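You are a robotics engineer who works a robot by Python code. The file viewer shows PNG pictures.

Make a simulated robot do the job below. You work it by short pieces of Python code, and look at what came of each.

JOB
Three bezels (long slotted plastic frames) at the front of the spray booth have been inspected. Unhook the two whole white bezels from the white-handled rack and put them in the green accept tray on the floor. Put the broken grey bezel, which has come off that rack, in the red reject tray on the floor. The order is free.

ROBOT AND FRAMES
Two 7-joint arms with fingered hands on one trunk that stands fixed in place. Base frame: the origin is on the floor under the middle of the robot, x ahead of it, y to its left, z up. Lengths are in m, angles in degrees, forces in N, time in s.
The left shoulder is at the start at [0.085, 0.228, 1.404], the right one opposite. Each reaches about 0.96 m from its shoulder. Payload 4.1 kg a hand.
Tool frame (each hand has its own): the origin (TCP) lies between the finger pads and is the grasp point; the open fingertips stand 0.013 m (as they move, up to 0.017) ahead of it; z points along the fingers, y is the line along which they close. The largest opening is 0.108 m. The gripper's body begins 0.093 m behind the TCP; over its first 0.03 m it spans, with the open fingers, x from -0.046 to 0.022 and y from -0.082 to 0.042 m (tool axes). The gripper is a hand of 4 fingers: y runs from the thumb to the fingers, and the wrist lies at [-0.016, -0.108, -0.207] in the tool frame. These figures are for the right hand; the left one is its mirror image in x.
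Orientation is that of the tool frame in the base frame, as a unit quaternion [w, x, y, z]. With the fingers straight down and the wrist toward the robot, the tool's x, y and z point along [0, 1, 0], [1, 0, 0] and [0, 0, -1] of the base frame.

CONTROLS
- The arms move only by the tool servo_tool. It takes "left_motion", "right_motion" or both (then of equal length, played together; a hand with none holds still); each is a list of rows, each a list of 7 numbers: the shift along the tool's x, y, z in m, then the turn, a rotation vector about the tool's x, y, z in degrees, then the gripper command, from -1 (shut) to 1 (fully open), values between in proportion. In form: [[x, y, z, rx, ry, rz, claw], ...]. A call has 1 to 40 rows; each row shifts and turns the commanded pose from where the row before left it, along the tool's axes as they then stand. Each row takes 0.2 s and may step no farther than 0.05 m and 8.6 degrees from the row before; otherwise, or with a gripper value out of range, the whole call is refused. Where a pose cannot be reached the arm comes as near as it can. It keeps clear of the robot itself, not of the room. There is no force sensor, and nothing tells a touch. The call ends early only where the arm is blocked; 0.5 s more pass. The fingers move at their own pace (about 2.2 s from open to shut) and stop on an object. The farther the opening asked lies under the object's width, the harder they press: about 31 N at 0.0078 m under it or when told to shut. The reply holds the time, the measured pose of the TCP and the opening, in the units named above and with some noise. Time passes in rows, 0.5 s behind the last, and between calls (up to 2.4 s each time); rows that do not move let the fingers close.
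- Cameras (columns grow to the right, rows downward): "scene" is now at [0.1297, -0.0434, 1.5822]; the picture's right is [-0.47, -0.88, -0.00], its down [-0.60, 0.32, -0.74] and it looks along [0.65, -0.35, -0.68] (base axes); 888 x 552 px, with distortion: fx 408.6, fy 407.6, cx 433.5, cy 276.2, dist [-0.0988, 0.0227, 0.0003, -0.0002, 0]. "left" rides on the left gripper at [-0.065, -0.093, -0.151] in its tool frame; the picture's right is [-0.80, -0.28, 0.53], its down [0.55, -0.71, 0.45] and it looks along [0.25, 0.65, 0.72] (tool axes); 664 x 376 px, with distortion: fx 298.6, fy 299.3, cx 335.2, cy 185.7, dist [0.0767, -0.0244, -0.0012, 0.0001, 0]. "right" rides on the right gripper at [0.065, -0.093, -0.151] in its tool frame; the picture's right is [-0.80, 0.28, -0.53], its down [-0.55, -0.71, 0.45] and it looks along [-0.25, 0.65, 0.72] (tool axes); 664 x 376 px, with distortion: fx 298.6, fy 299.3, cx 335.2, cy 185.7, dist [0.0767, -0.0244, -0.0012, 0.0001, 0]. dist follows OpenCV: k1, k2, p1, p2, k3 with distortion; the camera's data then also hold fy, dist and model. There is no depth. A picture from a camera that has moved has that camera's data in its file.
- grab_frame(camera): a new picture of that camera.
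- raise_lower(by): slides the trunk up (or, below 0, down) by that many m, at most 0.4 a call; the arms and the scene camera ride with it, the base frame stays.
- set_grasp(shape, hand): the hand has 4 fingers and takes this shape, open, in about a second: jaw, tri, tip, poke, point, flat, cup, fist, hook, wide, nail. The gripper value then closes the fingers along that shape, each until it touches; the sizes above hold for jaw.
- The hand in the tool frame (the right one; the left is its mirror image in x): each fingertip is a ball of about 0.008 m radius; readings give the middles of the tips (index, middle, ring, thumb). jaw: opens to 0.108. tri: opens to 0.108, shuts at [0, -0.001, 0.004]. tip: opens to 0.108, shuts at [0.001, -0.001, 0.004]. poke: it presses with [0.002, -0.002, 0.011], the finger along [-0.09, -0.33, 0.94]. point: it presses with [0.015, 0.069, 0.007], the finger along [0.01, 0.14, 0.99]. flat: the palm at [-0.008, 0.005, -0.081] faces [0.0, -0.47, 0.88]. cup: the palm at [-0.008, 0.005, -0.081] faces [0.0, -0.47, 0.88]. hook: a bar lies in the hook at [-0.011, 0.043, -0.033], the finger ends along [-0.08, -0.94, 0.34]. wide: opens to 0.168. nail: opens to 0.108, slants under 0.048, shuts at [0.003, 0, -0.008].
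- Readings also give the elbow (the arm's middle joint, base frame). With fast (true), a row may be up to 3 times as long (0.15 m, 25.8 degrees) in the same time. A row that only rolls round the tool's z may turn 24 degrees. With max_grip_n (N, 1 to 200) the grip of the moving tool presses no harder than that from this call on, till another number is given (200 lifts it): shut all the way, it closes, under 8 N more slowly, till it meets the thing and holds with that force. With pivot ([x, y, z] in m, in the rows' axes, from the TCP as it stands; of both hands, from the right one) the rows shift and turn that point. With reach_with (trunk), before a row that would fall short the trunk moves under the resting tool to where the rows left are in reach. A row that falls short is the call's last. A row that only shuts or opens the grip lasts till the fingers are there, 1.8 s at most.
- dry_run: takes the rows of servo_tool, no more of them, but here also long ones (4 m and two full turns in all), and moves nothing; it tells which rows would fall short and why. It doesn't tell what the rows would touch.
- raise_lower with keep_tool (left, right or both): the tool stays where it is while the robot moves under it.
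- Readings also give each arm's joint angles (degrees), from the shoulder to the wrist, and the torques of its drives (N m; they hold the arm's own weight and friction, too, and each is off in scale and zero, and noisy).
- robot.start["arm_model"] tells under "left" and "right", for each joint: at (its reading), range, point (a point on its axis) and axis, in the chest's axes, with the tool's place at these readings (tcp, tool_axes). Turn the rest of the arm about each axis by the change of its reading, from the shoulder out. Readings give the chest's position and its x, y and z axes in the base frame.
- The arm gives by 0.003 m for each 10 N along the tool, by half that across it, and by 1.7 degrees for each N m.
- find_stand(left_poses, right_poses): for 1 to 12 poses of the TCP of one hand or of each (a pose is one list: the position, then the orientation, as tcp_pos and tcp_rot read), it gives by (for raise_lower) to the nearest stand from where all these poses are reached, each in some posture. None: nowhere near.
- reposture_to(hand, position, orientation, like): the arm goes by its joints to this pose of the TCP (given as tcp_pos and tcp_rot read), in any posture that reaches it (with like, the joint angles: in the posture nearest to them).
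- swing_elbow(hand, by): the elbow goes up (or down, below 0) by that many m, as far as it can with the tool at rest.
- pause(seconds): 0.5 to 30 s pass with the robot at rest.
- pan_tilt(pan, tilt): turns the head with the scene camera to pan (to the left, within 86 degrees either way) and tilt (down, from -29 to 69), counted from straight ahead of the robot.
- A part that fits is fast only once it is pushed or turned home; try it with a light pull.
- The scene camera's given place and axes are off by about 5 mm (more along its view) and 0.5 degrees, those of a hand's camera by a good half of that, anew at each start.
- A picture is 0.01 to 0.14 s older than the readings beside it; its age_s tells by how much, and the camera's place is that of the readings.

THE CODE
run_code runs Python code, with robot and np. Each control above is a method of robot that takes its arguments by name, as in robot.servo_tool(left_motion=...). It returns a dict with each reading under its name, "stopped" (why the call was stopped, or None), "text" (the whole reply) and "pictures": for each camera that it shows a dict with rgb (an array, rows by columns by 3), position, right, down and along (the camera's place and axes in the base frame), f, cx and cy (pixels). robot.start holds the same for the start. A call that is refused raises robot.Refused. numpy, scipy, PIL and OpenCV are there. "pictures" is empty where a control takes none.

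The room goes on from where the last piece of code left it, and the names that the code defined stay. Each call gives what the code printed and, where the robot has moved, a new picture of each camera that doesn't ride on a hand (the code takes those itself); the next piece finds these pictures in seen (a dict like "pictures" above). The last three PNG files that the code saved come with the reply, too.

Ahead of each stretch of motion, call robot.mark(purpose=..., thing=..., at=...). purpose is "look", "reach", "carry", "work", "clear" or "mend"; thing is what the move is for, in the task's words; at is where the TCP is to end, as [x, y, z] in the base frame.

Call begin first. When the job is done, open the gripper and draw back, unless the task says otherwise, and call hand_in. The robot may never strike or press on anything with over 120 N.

Request:
begin()

```text
The code runs in /workdir/runs/start0.
time_s: 0.0
left_tcp_pos: [0.4875, -0.0347, 1.5835]
left_tcp_rot: [-0.001, 0.707, 0.707, -0.002]
left_gripper_width: 0.1078
left_shape: jaw
left_fingertips: [[-0.0086, 0.0613, 0.0041], [0.0101, 0.0614, 0.0045], [0.0281, 0.0626, -0.0002], [0.0068, -0.061, 0.0018]]
left_joint angles: [135.5, 45.0, -75.3, 80.9, -78.4, 97.5, -113.1]
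left_joint torques: [15.22, 6.37, 6.64, -4.48, -0.03, -0.23, -0.17]
left_elbow: [0.3267, 0.2967, 1.6945]
right_tcp_pos: [0.3387, -0.4173, 1.5852]
right_tcp_rot: [-0.001, 0.707, 0.707, 0.001]
right_gripper_width: 0.1075
right_shape: jaw
right_fingertips: [[0.0091, 0.0611, 0.0047], [-0.0095, 0.0617, 0.0036], [-0.0274, 0.0621, 0.0006], [-0.007, -0.0614, 0.0018]]
right_joint angles: [37.2, 109.3, 34.1, 116.4, 120.4, -110.3, 47.2]
right_joint torques: [4.69, 13.13, 3.91, -4.08, -1.41, 0.56, 0.02]
right_elbow: [0.0865, -0.5917, 1.5269]
trunk travel left (down, up): [-0.875, 0.065]
chest position: [0.0034, -0.0029, 1.3687]
chest axes: [[1.0, 0.0002, -0.0026], [-0.0002, 1.0, 0.0018], [0.0026, -0.0018, 1.0]]
head pan, tilt: [-28.2, 42.5]
at 0 s; pictures: scene
```

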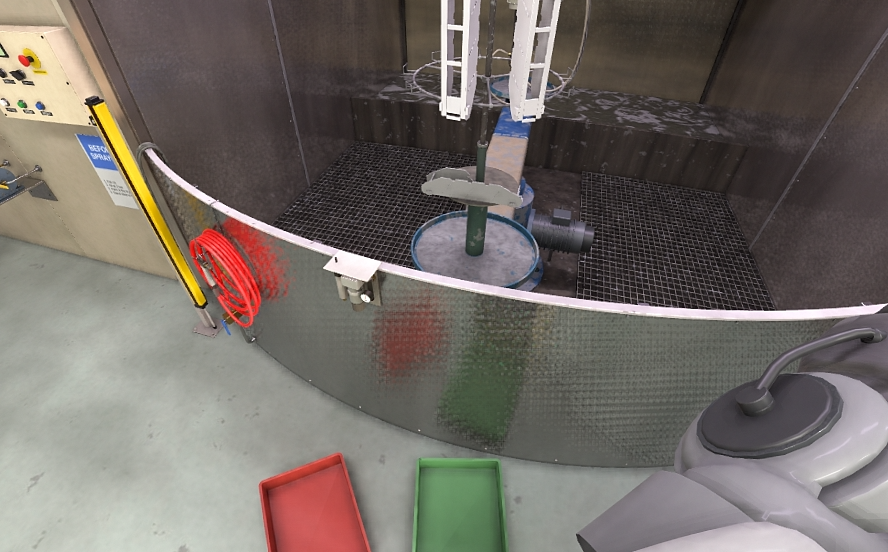

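```python
import json, pprint
from PIL import Image
s=robot.start
for k,v in s.items():
    if k not in('pictures','text'): print(k, v)
print({k:v for k,v in s['pictures']['scene'].items() if k!='rgb'})
for c in ['left','right','scene']:
    r=robot.grab_frame(camera=c)
    p=r['pictures'][c]
    print(c,{k:v for k,v in p.items() if k!='rgb'})
    Image.fromarray(p['rgb']).save(f'{c}0.png')
```

```text
stopped None
time_s 0.0
left_tcp_pos [0.4875, -0.0347, 1.5835]
left_tcp_rot [-0.001, 0.707, 0.707, -0.002]
left_gripper_width 0.1078
left_shape jaw
left_fingertips [[-0.0086, 0.0613, 0.0041], [0.0101, 0.0614, 0.0045], [0.0281, 0.0626, -0.0002], [0.0068, -0.061, 0.0018]]
left_joint angles [135.5, 45.0, -75.3, 80.9, -78.4, 97.5, -113.1]
left_joint torques [15.22, 6.37, 6.64, -4.48, -0.03, -0.23, -0.17]
left_elbow [0.3267, 0.2967, 1.6945]
right_tcp_pos [0.3387, -0.4173, 1.5852]
right_tcp_rot [-0.001, 0.707, 0.707, 0.001]
right_gripper_width 0.1075
right_shape jaw
right_fingertips [[0.0091, 0.0611, 0.0047], [-0.0095, 0.0617, 0.0036], [-0.0274, 0.0621, 0.0006], [-0.007, -0.0614, 0.0018]]
right_joint angles [37.2, 109.3, 34.1, 116.4, 120.4, -110.3, 47.2]
right_joint torques [4.69, 13.13, 3.91, -4.08, -1.41, 0.56, 0.02]
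right_elbow [0.0865, -0.5917, 1.5269]
trunk travel left (down, up) [-0.875, 0.065]
chest position [0.0034, -0.0029, 1.3687]
chest axes [[1.0, 0.0002, -0.0026], [-0.0002, 1.0, 0.0018], [0.0026, -0.0018, 1.0]]
head pan, tilt [-28.2, 42.5]
arm_model {'left': {'at': [135.54, 45.02, -75.35, 80.89, -78.38, 97.46, -113.09], 'range': [[-66.0, 170.0], [-23.0, 147.0], [-147.0, 147.0], [2.0, 144.0], [-164.0, 164.0], [-115.0, 115.0], [-172.0, 172.0]], 'point': [[0.0665, 0.1681, 0.0002], [0.0816, 0.2307, 0.0357], [0.1526, 0.2607, 0.1209], [0.3224, 0.3001, 0.327], [0.3653, 0.2168, 0.385], [0.3695, -0.0134, 0.4253], [0.4028, -0.0135, 0.3815]], 'axis': [[0.0008, -0.9559, -0.2938], [-0.7154, -0.2058, 0.6677], [-0.6175, -0.2608, -0.7421], [0.7748, -0.0395, -0.6309], [-0.2313, 0.9111, -0.3411], [0.7324, 0.3938, 0.5555], [-0.605, 0.002, 0.7962]], 'slides': [False, False, False, False, False, False, False], 'tcp': [0.4786, -0.0301, 0.2189], 'tool_axes': [[-0.0003, 1.0, -0.0027], [1.0, 0.0003, 0.004], [0.004, -0.0027, -1.0]]}, 'right': {'at': [37.17, 109.3, 34.05, 116.35, 120.38, -110.33, 47.23], 'range': [[-66.0, 170.0], [-23.0, 147.0], [-147.0, 147.0], [2.0, 144.0], [-164.0, 164.0], [-115.0, 115.0], [-172.0, 172.0]], 'point': [[0.0665, -0.1632, 0.0008], [0.0796, -0.2355, 0.0051], [0.077, -0.3441, 0.0425], [0.0809, -0.588, 0.1579], [0.1161, -0.5377, 0.2495], [0.2207, -0.4272, 0.4269], [0.2541, -0.4273, 0.3831]], 'axis': [[-0.0008, -0.9548, 0.2972], [-0.7954, -0.1796, -0.5789], [-0.0231, -0.9454, 0.325], [-0.9472, 0.1247, 0.2954], [0.2969, 0.6894, 0.6608], [0.5836, -0.6787, 0.4458], [0.6056, -0.0019, -0.7958]], 'slides': [False, False, False, False, False, False, False], 'tcp': [0.33, -0.4114, 0.2204], 'tool_axes': [[0.0008, 1.0, -0.0018], [1.0, -0.0008, 0.0048], [0.0048, -0.0018, -1.0]]}}
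{'position': array([ 0.1297, -0.0434,  1.5822]), 'right': array([-4.728e-01, -8.811e-01, -3.000e-04]), 'down': array([-0.5969,  0.3206, -0.7354]), 'along': array([ 0.6481, -0.3475, -0.6776]), 'f': 408.6, 'cx': 433.5, 'cy': 276.2, 'fy': 407.6, 'dist': array([-0.0988,  0.0227,  0.0003, -0.0002,  0.    ]), 'model': 'radial', 'age_s': 0.076}
left {'position': array([ 0.3945, -0.1013,  1.7341]), 'right': array([-0.2836, -0.7972, -0.5329]), 'down': array([-0.7055,  0.5498, -0.4472]), 'along': array([ 0.6495,  0.2491, -0.7184]), 'f': 298.6, 'cx': 335.2, 'cy': 185.7, 'fy': 299.3, 'dist': array([ 0.0767, -0.0244, -0.0012,  0.0001,  0.    ]), 'model': 'radial', 'age_s': 0.076}
right {'position': array([ 0.2446, -0.3523,  1.7356]), 'right': array([ 0.2828, -0.7982,  0.5319]), 'down': array([-0.7058, -0.5487, -0.4482]), 'along': array([ 0.6496, -0.2486, -0.7185]), 'f': 298.6, 'cx': 335.2, 'cy': 185.7, 'fy': 299.3, 'dist': array([ 0.0767, -0.0244, -0.0012,  0.0001,  0.    ]), 'model': 'radial', 'age_s': 0.08}
scene {'position': array([ 0.1297, -0.0434,  1.5822]), 'right': array([-4.728e-01, -8.811e-01, -3.000e-04]), 'down': array([-0.5969,  0.3206, -0.7354]), 'along': array([ 0.6481, -0.3475, -0.6776]), 'f': 408.6, 'cx': 433.5, 'cy': 276.2, 'fy': 407.6, 'dist': array([-0.0988,  0.0227,  0.0003, -0.0002,  0.    ]), 'model': 'radial', 'age_s': 0.076}
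at 0 s; pictures: left0.png, right0.png, scene0.png
```

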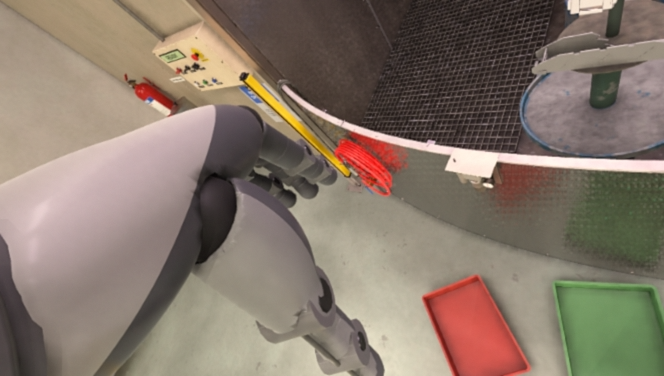

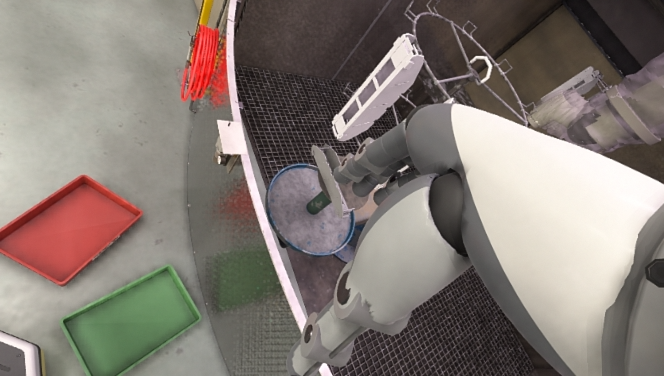

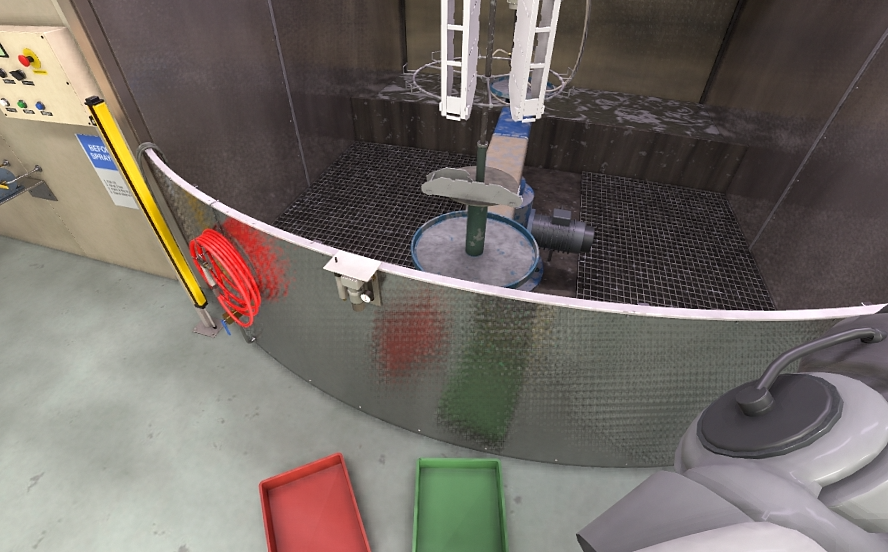

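```python
P={}
def snap(c,name=None,save=True):
    p=robot.grab_frame(camera=c)['pictures'][c]
    if name:
        P[name]=p
        if save: Image.fromarray(p['rgb']).save(name+'.png')
    return p
P['s0']=robot.start['pictures']['scene']
for c in ['left','right']: snap(c,c[0]+'0',save=False)
robot.mark(purpose='look',thing='white-handled rack',at=[0.3387,-0.4173,1.5852])
r=robot.pan_tilt(pan=-32,tilt=12)
print(r['text'])
p=snap('scene','s1',save=False)
print({k:v for k,v in p.items() if k!='rgb'})
def crop(name,x0,y0,x1,y1,k=4,out='crop.png',grid=None):
    import cv2
    im=P[name]['rgb'][y0:y1,x0:x1]
    im=cv2.resize(im,None,fx=k,fy=k,interpolation=cv2.INTER_CUBIC)
    im=np.ascontiguousarray(im)
    g=grid or 20
    for x in range((x0//g+1)*g,x1,g):
        X=int((x-x0+0.5)*k); cv2.line(im,(X,0),(X,8),(255,255,0),1); cv2.putText(im,str(x),(X-12,20),cv2.FONT_HERSHEY_SIMPLEX,0.38,(255,255,0),1)
    for y in range((y0//g+1)*g,y1,g):
        Y=int((y-y0+0.5)*k); cv2.line(im,(0,Y),(8,Y),(255,255,0),1); cv2.putText(im,str(y),(10,Y+4),cv2.FONT_HERSHEY_SIMPLEX,0.38,(255,255,0),1)
    Image.fromarray(im).save(out)
crop('s0',390,0,610,290,4,'c0.png')
```

```text
time_s: 1.4
left_tcp_pos: [0.4879, -0.0344, 1.5837]
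left_tcp_rot: [-0.002, 0.707, 0.707, -0.001]
left_gripper_width: 0.1078
left_shape: jaw
left_fingertips: [[-0.0086, 0.0613, 0.0041], [0.0101, 0.0614, 0.0045], [0.0281, 0.0626, -0.0002], [0.0068, -0.061, 0.0018]]
left_joint angles: [135.5, 45.0, -75.4, 80.8, -78.4, 97.5, -113.2]
left_joint torques: [15.76, 6.3, 6.65, -4.49, -0.1, -0.23, -0.08]
left_elbow: [0.3267, 0.2967, 1.6945]
right_tcp_pos: [0.3382, -0.4172, 1.5852]
right_tcp_rot: [-0.002, 0.707, 0.707, 0.001]
right_gripper_width: 0.1075
right_shape: jaw
right_fingertips: [[0.0091, 0.0611, 0.0047], [-0.0095, 0.0617, 0.0036], [-0.0274, 0.0621, 0.0006], [-0.007, -0.0614, 0.0018]]
right_joint angles: [37.2, 109.3, 34.1, 116.3, 120.5, -110.4, 47.3]
right_joint torques: [4.22, 13.53, 3.56, -4.29, -1.38, 0.55, 0.01]
right_elbow: [0.0865, -0.5917, 1.5269]
trunk travel left (down, up): [-0.875, 0.065]
chest position: [0.0034, -0.0029, 1.3687]
chest axes: [[1.0, 0.0, -0.0025], [0.0, 1.0, 0.0017], [0.0025, -0.0017, 1.0]]
head pan, tilt: [-31.9, 11.9]
{'position': array([ 0.1362, -0.054 ,  1.632 ]), 'right': array([-5.286e-01, -8.489e-01, -1.000e-04]), 'down': array([-0.1781,  0.1111, -0.9777]), 'along': array([ 0.83  , -0.5168, -0.2099]), 'f': 408.6, 'cx': 433.5, 'cy': 276.2, 'fy': 407.6, 'dist': array([-0.0988,  0.0227,  0.0003, -0.0002,  0.    ]), 'model': 'radial', 'age_s': 0.09}
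at 1 s; pictures: scene, c0.png
```

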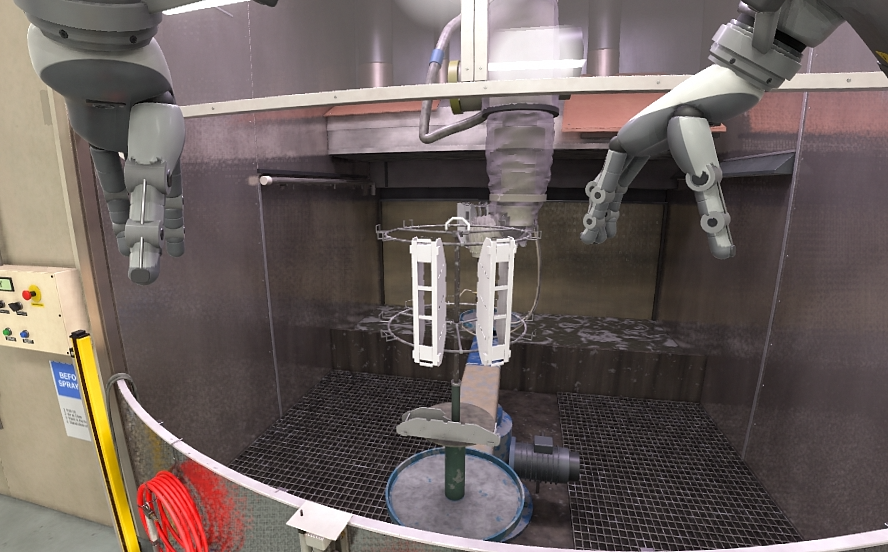

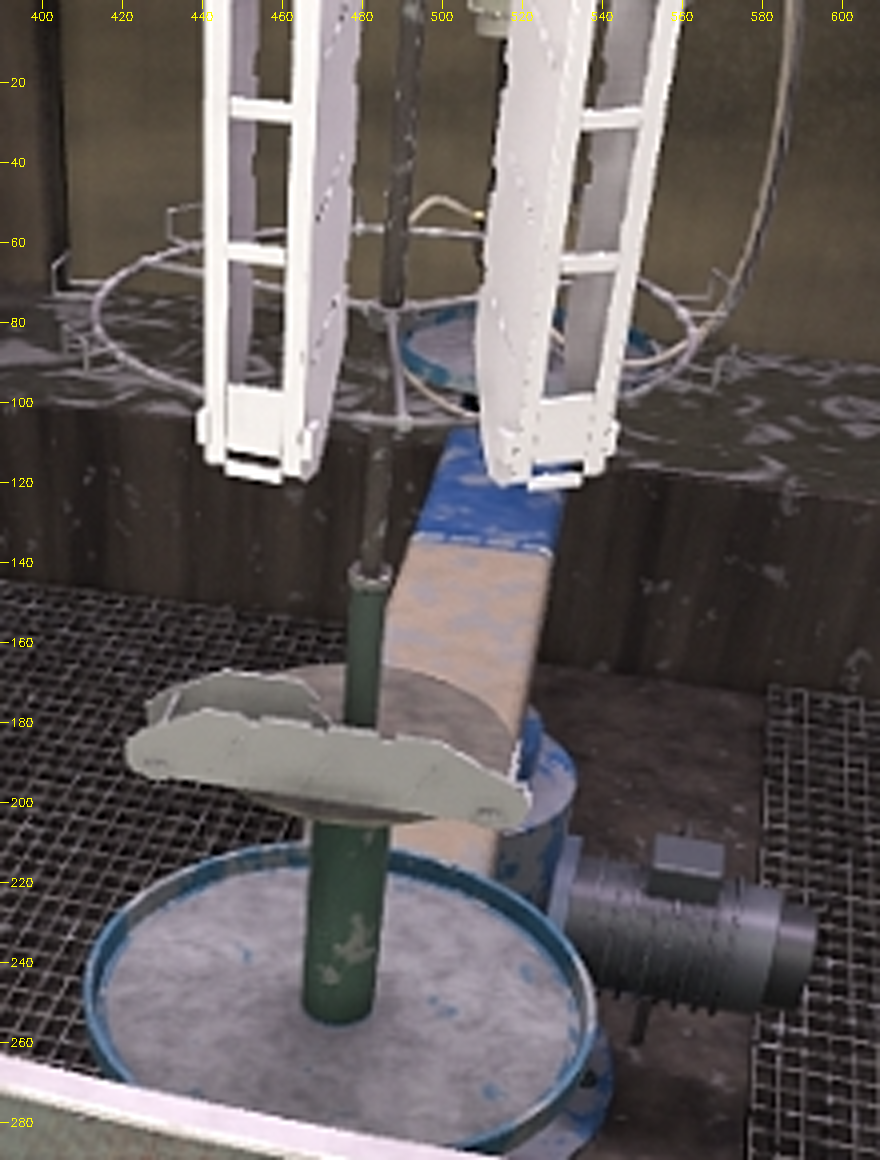

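```python
crop('s1',365,205,555,385,6,'c1.png',grid=10)
crop('s1',385,370,525,470,8,'c2.png',grid=10)
crop('r0',290,0,530,240,5,'c3.png',grid=20)
```

```text
at 1 s; pictures: c1.png, c2.png, c3.png
```

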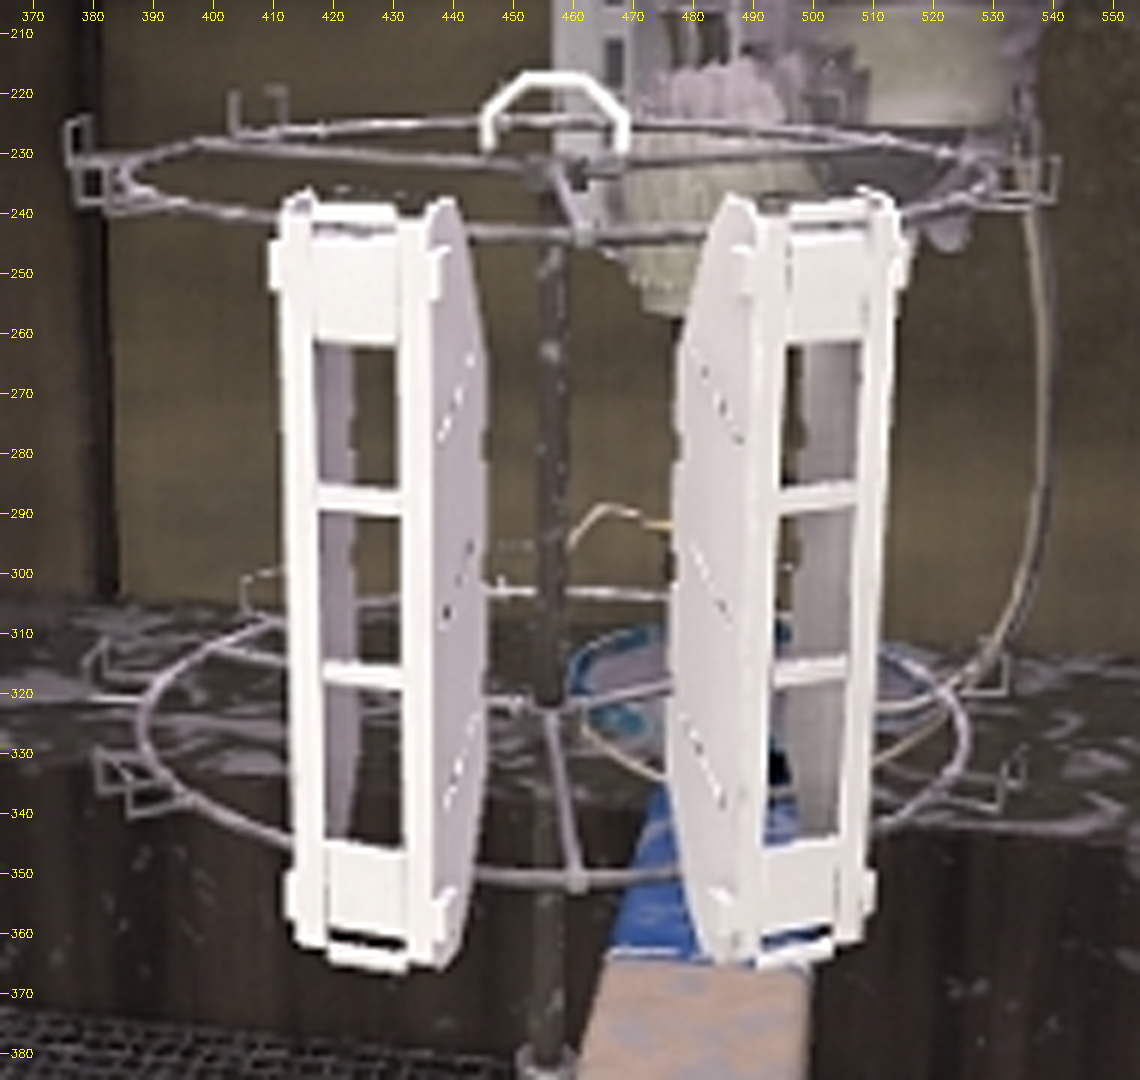

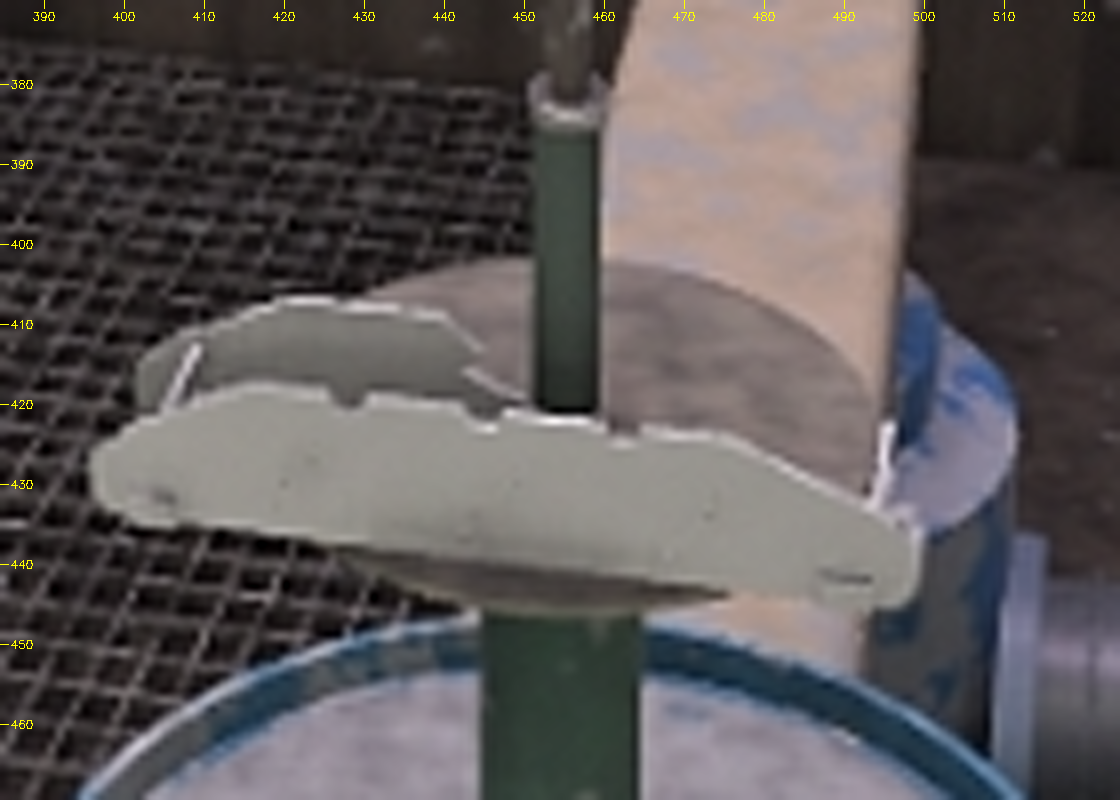

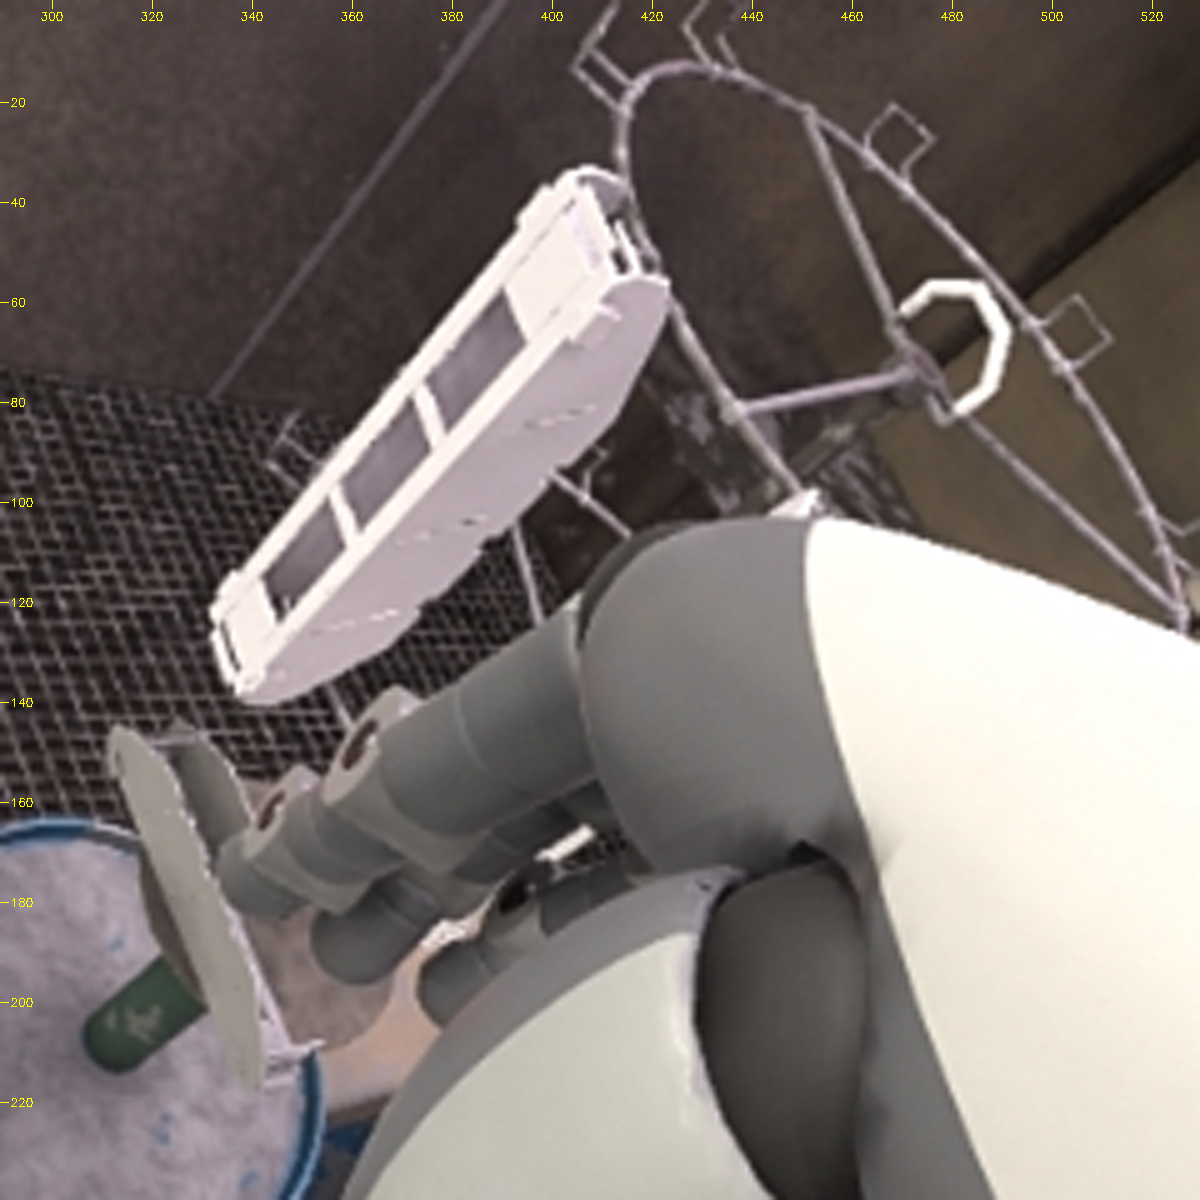

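```python
import cv2
from scipy.spatial.transform import Rotation as Rot
np.set_printoptions(precision=4,suppress=True,linewidth=150)
def Kd(p):
    return np.array([[p['f'],0,p['cx']],[0,p.get('fy',p['f']),p['cy']],[0,0,1.]]),np.array(p['dist'],float)
def Rc(p): return np.array([p['right'],p['down'],p['along']],float).T
def ray(n,u,v):
    p=P[n];K,d=Kd(p)
    x=cv2.undistortPointsIter(np.array([[[u,v]]],float),K,d,None,None,(3,100,1e-9))[0,0]
    w=Rc(p)@np.array([x[0],x[1],1.]);return np.array(p['position'],float),w/np.linalg.norm(w)
def proj(n,X):
    p=P[n];K,d=Kd(p);X=np.atleast_2d(np.array(X,float))
    c=(X-p['position'])@Rc(p)
    uv=cv2.projectPoints(c,np.zeros(3),np.zeros(3),K,d)[0][:,0]
    return uv
def tri(*obs,verbose=True):
    A=np.zeros((3,3));b=np.zeros(3)
    for n,u,v in obs:
        o,w=ray(n,u,v);M=np.eye(3)-np.outer(w,w);A+=M;b+=M@o
    X=np.linalg.solve(A,b)
    if verbose: print(X,[ (proj(n,X)[0]-[u,v]).round(1) for n,u,v in obs])
    return X
def onz(n,u,v,z):
    o,w=ray(n,u,v);return o+w*(z-o[2])/w[2]
print('hub');tri(('s1',457,233),('r0',473,74))
print('ring front');tri(('s1',462,243.5),('r0',437,82))
print('L win top-left');tri(('s1',416.7,261),('r0',390.5,57.3))
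print('L win top-right');tri(('s1',430.6,262),('r0',395,68))
print('L win bot-left');tri(('s1',418.5,344.5),('r0',342,115),('s0',446.5,95.5))
print('L win bot-right');tri(('s1',431.8,346),('r0',345,123.5),('s0',460.5,96.5))
print('grey left end');tri(('s1',396,428),('r0',312,146),('s0',421,187))
print('grey right end');tri(('s1',499,441),('r0',341,217),('s0',522,201))
for n,pts in [('s0',[(417,459),(500,459),(259,484),(342,454)]),('r0',[(85,176),(142,212),(62,285),(0,245),(170,265),(200,316),(62,320)]),('l0',[(477,276),(423,297),(529,368),(554,281),(662,285)])]:
    for u,v in pts: print(n,u,v,onz(n,u,v,0.05))
crop('l0',500,0,664,130,7,'c1.png',grid=10)
crop('r0',0,150,240,376,5,'c2.png',grid=20)
```

```text
hub
[ 0.9456 -0.6274  1.5245] [array([0.8, 1. ]), array([ 0.5, -1.5])]
ring front
[ 0.7958 -0.5346  1.5218] [array([1.1, 1.3]), array([ 0.6, -2. ])]
L win top-left
[ 0.8199 -0.4438  1.4904] [array([1.2, 1.6]), array([ 0.5, -2.3])]
L win top-right
[ 0.7942 -0.4593  1.4916] [array([1. , 1.2]), array([ 0.4, -1.8])]
L win bot-left
[ 0.8253 -0.4474  1.3151] [array([0.3, 0.9]), array([ 0.2, -1.7]), array([1.1, 0.5])]
L win bot-right
[ 0.7985 -0.462   1.3191] [array([-0.1,  0.4]), array([ 0.1, -0.9]), array([0.9, 0.4])]
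grey left end
[ 0.9799 -0.4657  1.0274] [array([0.1, 0.9]), array([ 0.1, -1.5]), array([1.2, 0.5])]
grey right end
[ 0.7884 -0.649   1.0353] [array([ 0.5, -0. ]), array([ 0. , -1.4]), array([0.9, 1. ])]
s0 417 459 [ 0.7259 -0.2922  0.05  ]
s0 500 459 [ 0.5762 -0.5676  0.05  ]
s0 259 484 [0.9058 0.2658 0.05  ]
s0 342 454 [ 0.8761 -0.0471  0.05  ]
r0 85 176 [0.9034 0.2596 0.05  ]
r0 142 212 [ 0.8783 -0.0325  0.05  ]
r0 62 285 [ 0.4711 -0.0033  0.05  ]
r0 0 245 [0.5099 0.2592 0.05  ]
r0 170 265 [ 0.7159 -0.2914  0.05  ]
r0 200 316 [ 0.575  -0.5426  0.05  ]
r0 62 320 [ 0.3678 -0.0921  0.05  ]
l0 477 276 [ 0.8676 -0.0386  0.05  ]
l0 423 297 [0.8958 0.2556 0.05  ]
l0 529 368 [ 0.4712 -0.0058  0.05  ]
l0 554 281 [ 0.7111 -0.2997  0.05  ]
l0 662 285 [ 0.5531 -0.5828  0.05  ]
at 1 s; pictures: c1.png, c2.png
```

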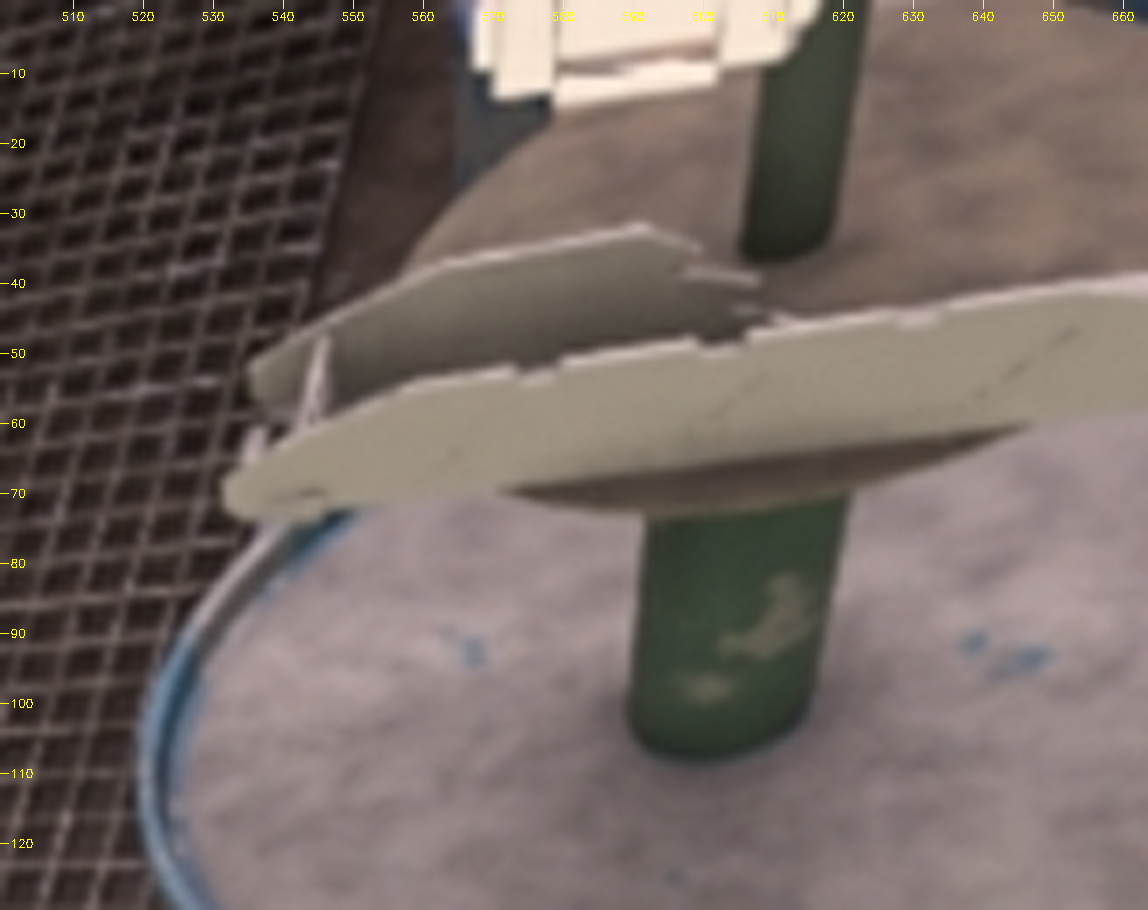

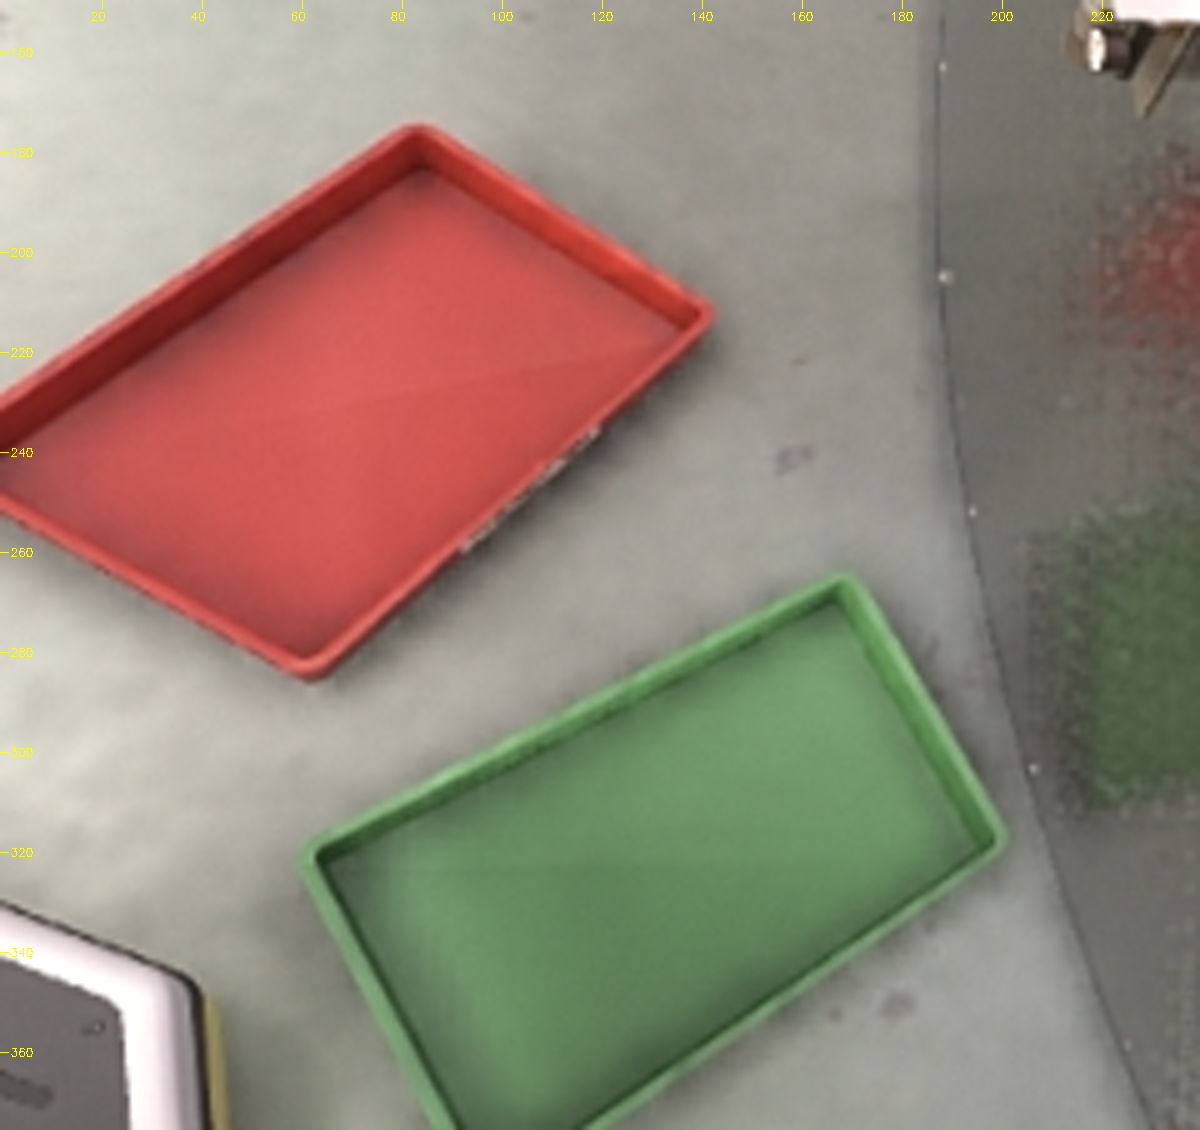

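```python
print('shelf')
tri(('s0',324,268),('l0',446,169),('r0',218,121))
tri(('s0',368,280),('l0',491,177),('r0',222,153))
tri(('s0',338,251),('l0',453,149),('r0',238,122))
print('wall foot')
for u,v in [(310,382),(360,408),(419,432),(487,452),(558,464),(650,467)]: print(onz('s0',u,v,0))
print('tray')
tri(('s0',417,459),('r0',169,265),('l0',554,281))
tri(('s0',342,454),('r0',142,212),('l0',477,276))
tri(('s0',259,484),('r0',84,174),('l0',423,297))
tri(('r0',62,285),('l0',529,368))
crop('s0',300,230,420,320,6,'c1.png',grid=10)
crop('l0',420,130,520,200,7,'c2.png',grid=10)
crop('r0',200,100,280,180,7,'c3.png',grid=10)
```

```text
shelf
[ 0.9525 -0.1692  0.8872] [array([1.9, 0.3]), array([-1. ,  0.1]), array([-0.3, -0.6])]
[ 0.8383 -0.2468  0.9052] [array([1.3, 0.2]), array([-0.8,  0.5]), array([ 0.1, -0.5])]
[ 0.995  -0.2212  0.8942] [array([1.3, 0.1]), array([-0.8,  0.8]), array([ 0.3, -0.5])]
wall foot
[ 1.2844 -0.0299  0.    ]
[ 1.0577 -0.1844  0.    ]
[ 0.8425 -0.3581  0.    ]
[ 0.6392 -0.5558  0.    ]
[ 0.4631 -0.7708  0.    ]
[ 0.2695 -1.0792  0.    ]
tray
[ 0.7013 -0.2887  0.1049] [array([1.7, 0.1]), array([ 0.2, -0.6]), array([-1.2,  0.4])]
[ 0.8537 -0.0435  0.1033] [array([-1.2, -0.4]), array([-0.5,  0.8]), array([ 0.4, -0.5])]
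[0.8864 0.2521 0.0933] [array([ 1.2, -1.2]), array([-0.9,  1. ]), array([-1.2, -0.1])]
[ 0.47   -0.0062  0.0622] [array([ 0.2, -0.1]), array([0. , 0.2])]
at 1 s; pictures: c1.png, c2.png, c3.png
```

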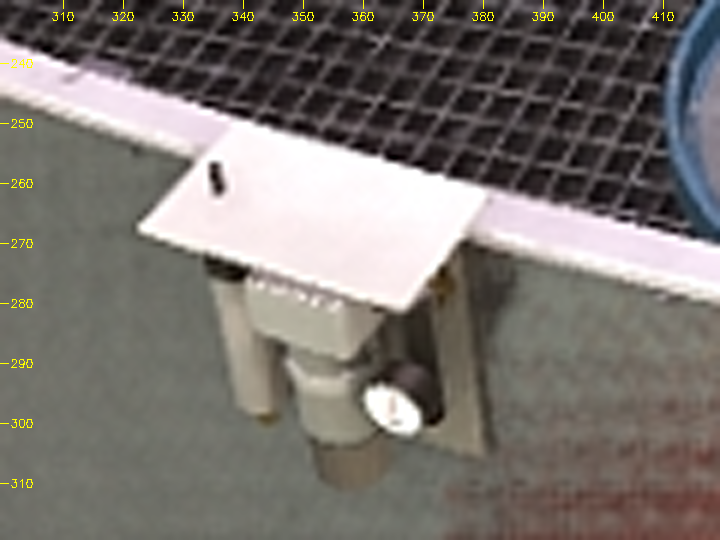

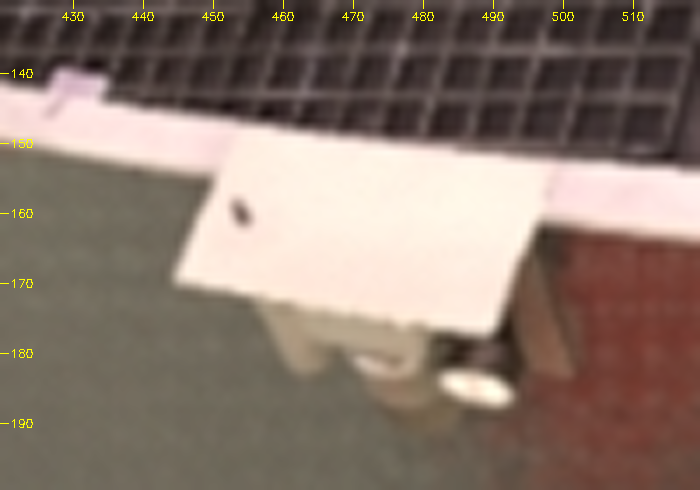

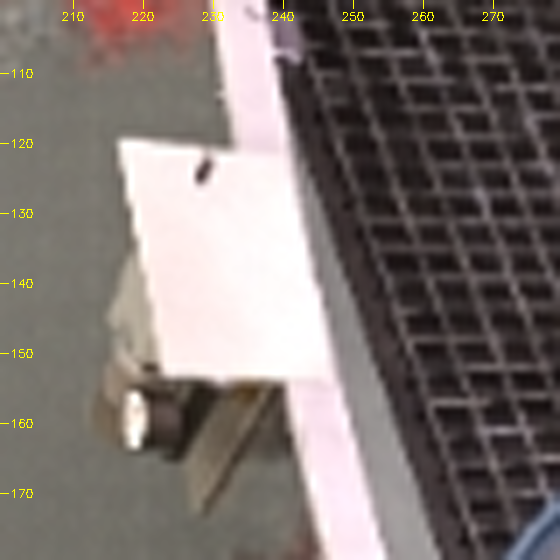

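```python
for u,v in [(200,200),(300,246),(400,272),(500,295),(600,308),(700,316),(800,316)]: print(onz('s0',u,v,0.89))
AM=robot.start['arm_model']['right']
from scipy.optimize import least_squares
def fk(q,chest=np.array([0.0034,-0.0029,1.3687]),am=AM,full=False):
    R=np.eye(3);t=np.zeros(3);pts=[]
    for i in range(7):
        a=np.array(am['axis'][i]);a=a/np.linalg.norm(a);p=np.array(am['point'][i])
        pts.append(R@p+t+chest)
        Ri=Rot.from_rotvec(a*np.radians(q[i]-am['at'][i])).as_matrix()
        t=R@(p-Ri@p)+t;R=R@Ri
    T=np.array(am['tool_axes']).T
    pos=R@np.array(am['tcp'])+t+chest
    return (pos,R@T,np.array(pts)) if full else (pos,R@T)
print(fk(AM['at'],full=True))
lo=np.array(AM['range'])[:,0];hi=np.array(AM['range'])[:,1]
def ik(pos,R,q0,dz=0,w=0.0005):
    ch=np.array([0.0034,-0.0029,1.3687+dz])
    def f(q):
        p,Rr=fk(q,ch)
        return np.r_[(p-pos)*10,Rot.from_matrix(Rr@R.T).as_rotvec()*2,w*np.radians(q-q0)*10]
    r=least_squares(f,np.clip(q0,lo+3.1,hi-3.1),bounds=(lo+3,hi-3))
    p,Rr=fk(r.x,ch)
    return r.x,np.linalg.norm(p-pos),np.degrees(Rot.from_matrix(Rr@R.T).magnitude())
def quat(R):
    x,y,z,w=Rot.from_matrix(R).as_quat();return [float(w),float(x),float(y),float(z)]
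def mat(q): return Rot.from_quat([q[1],q[2],q[3],q[0]]).as_matrix()
def frame(z,y):
    z=np.array(z,float);z/=np.linalg.norm(z);y=np.array(y,float);y=y-z*(y@z);y/=np.linalg.norm(y)
    return np.array([np.cross(y,z),y,z]).T
def az(a): return np.array([np.cos(np.radians(a)),np.sin(np.radians(a)),0])
C=np.array([0.9456,-0.627,0])
rng=np.random.default_rng(0)
q0=np.array(AM['at'])
for nm,a in [('L',125.7),('R',170.7)]:
    for sg in (1,-1):
        n=az(a);R=frame(-n,sg*az(a+90));pos=C+n*0.205+[0,0,1.41]
        print(nm,'x axis',R[:,0],'wrist',pos+R@[-0.016,-0.108,-0.207])
        for k in range(5):
            s=q0 if k==0 else rng.uniform(lo,hi)
            q,e,ea=ik(pos,R,s)
            print('   ',q.round(0),round(e,4),round(ea,1),fk(q,full=True)[2][3])
```

```text
[1.4803 0.1015 0.89  ]
[ 1.0739 -0.1329  0.89  ]
[ 0.8457 -0.3312  0.89  ]
[ 0.6582 -0.5069  0.89  ]
[ 0.5103 -0.6898  0.89  ]
[ 0.3738 -0.8847  0.89  ]
[ 0.2465 -1.1132  0.89  ]
(array([ 0.3334, -0.4143,  1.5891]), array([[ 0.0008,  1.    ,  0.0048],
       [ 1.    , -0.0008, -0.0018],
       [-0.0018,  0.0048, -1.    ]]), array([[ 0.0699, -0.1661,  1.3695],
       [ 0.083 , -0.2384,  1.3738],
       [ 0.0804, -0.347 ,  1.4112],
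       [ 0.0843, -0.5909,  1.5266],
       [ 0.1195, -0.5406,  1.6182],
       [ 0.2241, -0.4301,  1.7956],
       [ 0.2575, -0.4302,  1.7518]]))
L x axis [0. 0. 1.] wrist [ 0.7929 -0.2294  1.394 ]
    [ 74.  12.  16.  27. -90. -91. 169.] 0.0032 1.3 [ 0.4665 -0.2325  1.3044]
    [ 94.  20. -54.   5. 161.  97.  -6.] 0.0074 2.5 [ 0.4732 -0.2147  1.4327]
    [  84.   13.   87.    5. -161.  -91. -169.] 0.0079 6.4 [ 0.4739 -0.2471  1.3538]
    [  84.   13.   87.    5. -161.  -91. -169.] 0.0079 6.4 [ 0.4739 -0.2471  1.3538]
    [  95.   33.  -91.   31. -161.  107.   -0.] 0.0 0.0 [ 0.4672 -0.2906  1.4479]
L x axis [ 0.  0. -1.] wrist [ 0.6175 -0.3554  1.426 ]
    [ 56.  61. -44.  92.  -4. -55. -12.] 0.0 0.0 [ 0.3429 -0.5168  1.3137]
    [  82.   73.  -67.   89. -161.   52.  169.] 0.0024 2.7 [ 0.3281 -0.5284  1.458 ]
    [  82.   73.  -67.   89. -161.   52.  169.] 0.0024 2.7 [ 0.3281 -0.5284  1.458 ]
    [ 127.   55. -144.   88. -161.   47. -137.] 0.0017 1.9 [ 0.3517 -0.391   1.6299]
    [ 127.   55. -144.   88. -161.   47. -137.] 0.0017 1.9 [ 0.3517 -0.391   1.6299]
R x axis [0. 0. 1.] wrist [ 0.5565 -0.4538  1.394 ]
    [ 34.  47.  -5.  93. -22. -68. 146.] 0.0 0.0 [ 0.2969 -0.4958  1.1852]
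    [  61.   85.  -71.   99.   -1.  -74. -165.] 0.0 0.0 [ 0.2459 -0.5857  1.4104]
    [ 44.  17.  44. 102. 161.  55. -94.] 0.0005 0.5 [ 0.3692 -0.3357  1.1361]
    [ 37.  35.   7.  92. -28. -63. 132.] 0.0 0.0 [ 0.3268 -0.4341  1.1505]
    [ 37.  67. -27.  96. -11. -73. 169.] 0.0 0.0 [ 0.2608 -0.565   1.2772]
R x axis [-0.  0. -1.] wrist [ 0.5216 -0.667   1.426 ]
    [  33.   56.   23.   86.   92.  -59. -121.] 0.0 0.0 [ 0.2655 -0.5451  1.2316]
    [ 43.  45.  39.  61. -97.  75.  34.] 0.0 0.0 [ 0.3265 -0.4938  1.2213]
    [167.  98. 144. 133. 119.  63. 169.] 0.2626 80.2 [ 0.1082 -0.5808  1.5564]
    [ 73.  59. 132.   5. 161.  93.  -0.] 0.0469 15.6 [ 0.3416 -0.5258  1.3721]
    [  92.   29.   98.   74.    1. -112. -169.] 0.0028 0.8 [ 0.4603 -0.3331  1.4321]
at 1 s; pictures: none, as the robot has not moved
```

```python
from scipy.spatial.transform import Slerp, RotationSpline
from scipy.interpolate import CubicSpline, PchipInterpolator
last=r
def cur(rr=None):
    rr=rr or last
    return np.array(rr['right_tcp_pos'],float),mat(rr['right_tcp_rot'])
def path(wps,start=None,step=0.04,astep=7.0,ease=True):
    # wps: list of (pos,R); smooth curve through them, sampled within the row limits
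    p0,R0=start or cur()
    ps=np.array([p0]+[w[0] for w in wps],float);Rs=Rot.from_matrix([R0]+[w[1] for w in wps])
    seg=[max(np.linalg.norm(ps[i+1]-ps[i])/step,np.degrees((Rs[i].inv()*Rs[i+1]).magnitude())/astep,1e-3) for i in range(len(ps)-1)]
    t=np.r_[0,np.cumsum(seg)]
    fp=PchipInterpolator(t,ps) if len(t)>2 else (lambda s:np.array([np.interp(s,t,ps[:,k]) for k in range(3)]).T)
    fr=Slerp(t,Rs)
    s=np.linspace(0,t[-1],600);pp=fp(s);rr=fr(np.clip(s,0,t[-1]))
    d=np.maximum(np.linalg.norm(np.diff(pp,axis=0),axis=1)/step,np.degrees((rr[:-1].inv()*rr[1:]).magnitude())/astep)
    L=np.r_[0,np.cumsum(d)]
    n=max(1,int(np.ceil(L[-1]+(1 if ease and L[-1]>2 else 0))))
    w=np.ones(n)
    if ease and n>3: w[0]=w[-1]=0.5
    u=np.cumsum(w)/w.sum()*L[-1]
    ss=np.clip(np.interp(u,L,s),0,t[-1])
    return [(a,b) for a,b in zip(fp(ss),fr(ss).as_matrix())]
def rows(poses,grip,start=None):
    p,R=start or cur();out=[]
    g=np.broadcast_to(grip,(len(poses),)) if np.ndim(grip)==0 or len(grip)==len(poses) else np.linspace(grip[0],grip[1],len(poses))
    for (pn,Rn),gi in zip(poses,g):
        out.append([float(x) for x in (*(R.T@(pn-p)),*np.degrees(Rot.from_matrix(R.T@Rn).as_rotvec()),gi)]);p,R=pn,Rn
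    return out
def sim(poses,q,dz=0,every=3):
    q=np.array(q,float)
    for i,(p,R) in enumerate(poses):
        q,e,ea=ik(p,R,q,dz[i] if np.ndim(dz) else dz,w=0.002)
        if i%every==0 or i==len(poses)-1: print(i,p.round(3),q.round(0),round(e,4),round(ea,1))
    return q
for sg in (1,-1):
    a=170.7;n=az(a);R=frame(-n,sg*az(a+90));pos=C+n*0.205+[0,0,1.41]
    ps=path([(pos+n*0.12,R),(pos,R)])
    sim(ps,last['right_joint angles'])
    d=robot.dry_run(right_motion=rows(ps,1));print(d['text'])
```

```text
0 [ 0.339 -0.423  1.576] [  30.  105.   43.  118.  117. -112.   51.] 0.0 0.0
3 [ 0.353 -0.453  1.527] [  14.   88.   63.  131.  102. -112.   64.] 0.0 0.0
6 [ 0.386 -0.482  1.485] [  10.   73.   62.  141.   82. -108.   72.] 0.0 0.0
9 [ 0.434 -0.508  1.452] [-63.  79.  80. 141.  53. -49. 105.] 0.0099 2.3
12 [ 0.494 -0.533  1.428] [-54.  85.  53. 139.  13. -55. 147.] 0.0 0.0
15 [ 0.563 -0.556  1.414] [-16.  89.  11. 131.  -1. -72. 169.] 0.0 0.0
18 [ 0.645 -0.579  1.41 ] [ 21.  73. -15. 116. -10. -82. 169.] 0.0 0.0
21 [ 0.743 -0.594  1.41 ] [ 36.  65. -25.  95. -13. -73. 167.] 0.0 0.0
every row is in reach
right fingertips at the last pose, as now bent (base frame): [[0.735, -0.654, 1.421], [0.735, -0.655, 1.402], [0.731, -0.655, 1.384], [0.753, -0.534, 1.405]]
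0 [ 0.339 -0.423  1.576] [  34.  105.   38.  119.  117. -112.   46.] 0.0 0.0
3 [ 0.355 -0.457  1.524] [  21.   91.   54.  132.  103. -112.   29.] 0.0 0.0
6 [ 0.393 -0.487  1.48 ] [  18.   75.   55.  140.   87. -107.    4.] 0.0 0.0
9 [ 0.448 -0.515  1.447] [ 13.  63.  52. 140.  75. -93. -24.] 0.0 0.0
12 [ 0.514 -0.541  1.423] [ 13.  53.  47. 133.  72. -79. -56.] 0.0 0.0
15 [ 0.589 -0.564  1.411] [ 17.  49.  43. 118.  81. -70. -91.] 0.0 0.0
18 [ 0.686 -0.586  1.41 ] [  29.   49.   35.   98.   85.  -69. -114.] 0.0 0.0
20 [ 0.743 -0.594  1.41 ] [  37.   50.   30.   86.   84.  -67. -121.] 0.0 0.0
every row is in reach
right fingertips at the last pose, as now bent (base frame): [[0.755, -0.533, 1.403], [0.756, -0.532, 1.422], [0.752, -0.532, 1.44], [0.734, -0.653, 1.42]]
at 1 s; pictures: scene
```

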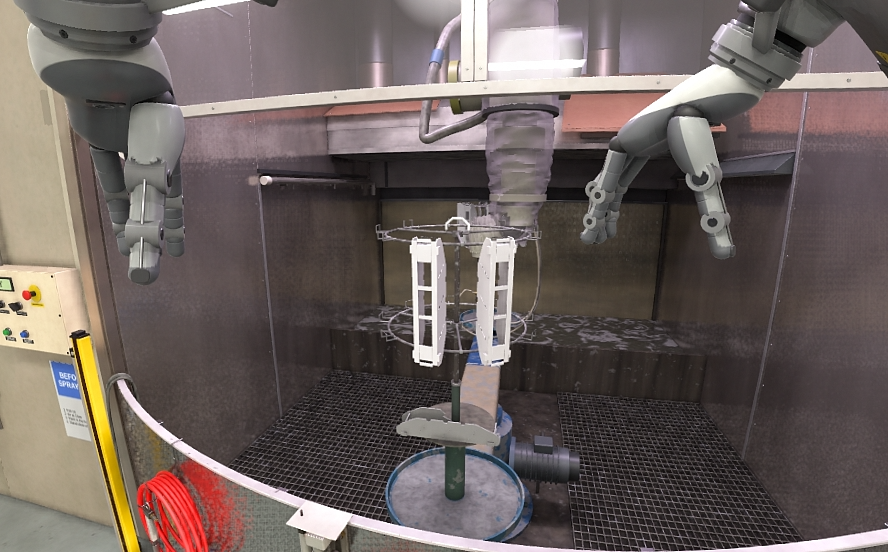

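```python
pr=P['r0'];p0,R0=np.array(robot.start['right_tcp_pos']),mat(robot.start['right_tcp_rot'])
camR=R0.T@Rc(pr);camp=R0.T@(pr['position']-p0);print(camR,camp)
def vcam(p,R,name='v'):
    d=dict(pr);M=R@camR;d.update(position=p+R@camp,right=M[:,0],down=M[:,1],along=M[:,2]);P[name]=d;return d
a=170.7;n=az(a);RR=frame(-n,-az(a+90));pos=C+n*0.205+[0,0,1.41]
topR=C+n*0.215+[0,0,1.53];botR=C+n*0.215+[0,0,1.28];topL=C+az(125.7)*0.215+[0,0,1.53]
sl=Slerp([0,1],Rot.from_matrix([R0,RR]))
for fr,p in [(0.3,[0.5,-0.53,1.54]),(0.4,[0.52,-0.55,1.52]),(0.5,[0.55,-0.56,1.52]),(0.6,[0.56,-0.56,1.50]),(0.7,[0.58,-0.56,1.48]),(1,pos+n*0.12),(1,pos)]:
    R=sl(fr).as_matrix();d=vcam(np.array(p),R)
    print(fr,d['position'],proj('v',[topR,botR,topL,[0.885,-0.56,1.05]]).round(0).tolist(),np.linalg.norm(d['position']-topR).round(3))
```

```text
[[-0.7967 -0.55   -0.2506]
 [ 0.2828 -0.7058  0.6496]
 [-0.5342  0.4466  0.7178]] [ 0.0654 -0.0941 -0.1502]
0.3 [ 0.3442 -0.461   1.6216] [[390.0, 198.0], [251.0, 247.0], [360.0, 98.0], [203.0, 228.0]] 0.421
0.4 [ 0.3497 -0.4899  1.5755] [[382.0, 210.0], [220.0, 248.0], [360.0, 108.0], [162.0, 228.0]] 0.4
0.5 [ 0.3692 -0.5136  1.5494] [[363.0, 229.0], [173.0, 254.0], [351.0, 124.0], [107.0, 228.0]] 0.373
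0.6 [ 0.3733 -0.5315  1.5045] [[362.0, 250.0], [149.0, 254.0], [355.0, 146.0], [65.0, 220.0]] 0.366
0.7 [ 0.3921 -0.5528  1.4617] [[361.0, 273.0], [121.0, 250.0], [359.0, 167.0], [16.0, 205.0]] 0.35
1 [ 0.4614 -0.6431  1.3446] [[372.0, 343.0], [117.0, 205.0], [366.0, 235.0], [-76.0, 97.0]] 0.333
1 [ 0.5798 -0.6625  1.3446] [[482.0, 331.0], [124.0, 102.0], [428.0, 202.0], [-130.0, -6.0]] 0.251
at 1 s; pictures: none, as the robot has not moved
```

```python
def snapavg(c,name,n=6):
    ps=[robot.grab_frame(camera=c)['pictures'][c] for _ in range(n)]
    p=dict(ps[-1]);p['rgb']=np.mean([q['rgb'].astype(float) for q in ps],0).round().astype(np.uint8)
    for k in('position','right','down','along'): p[k]=np.mean([q[k] for q in ps],0)
    P[name]=p;return p
snapavg('right','r0');snapavg('scene','s1')
crop('r0',380,0,460,80,13,'c1.png',grid=10)
crop('s1',370,215,470,275,12,'c2.png',grid=10)
crop('s1',465,215,550,275,13,'c3.png',grid=10)
```

```text
at 1 s; pictures: c1.png, c2.png, c3.png
```

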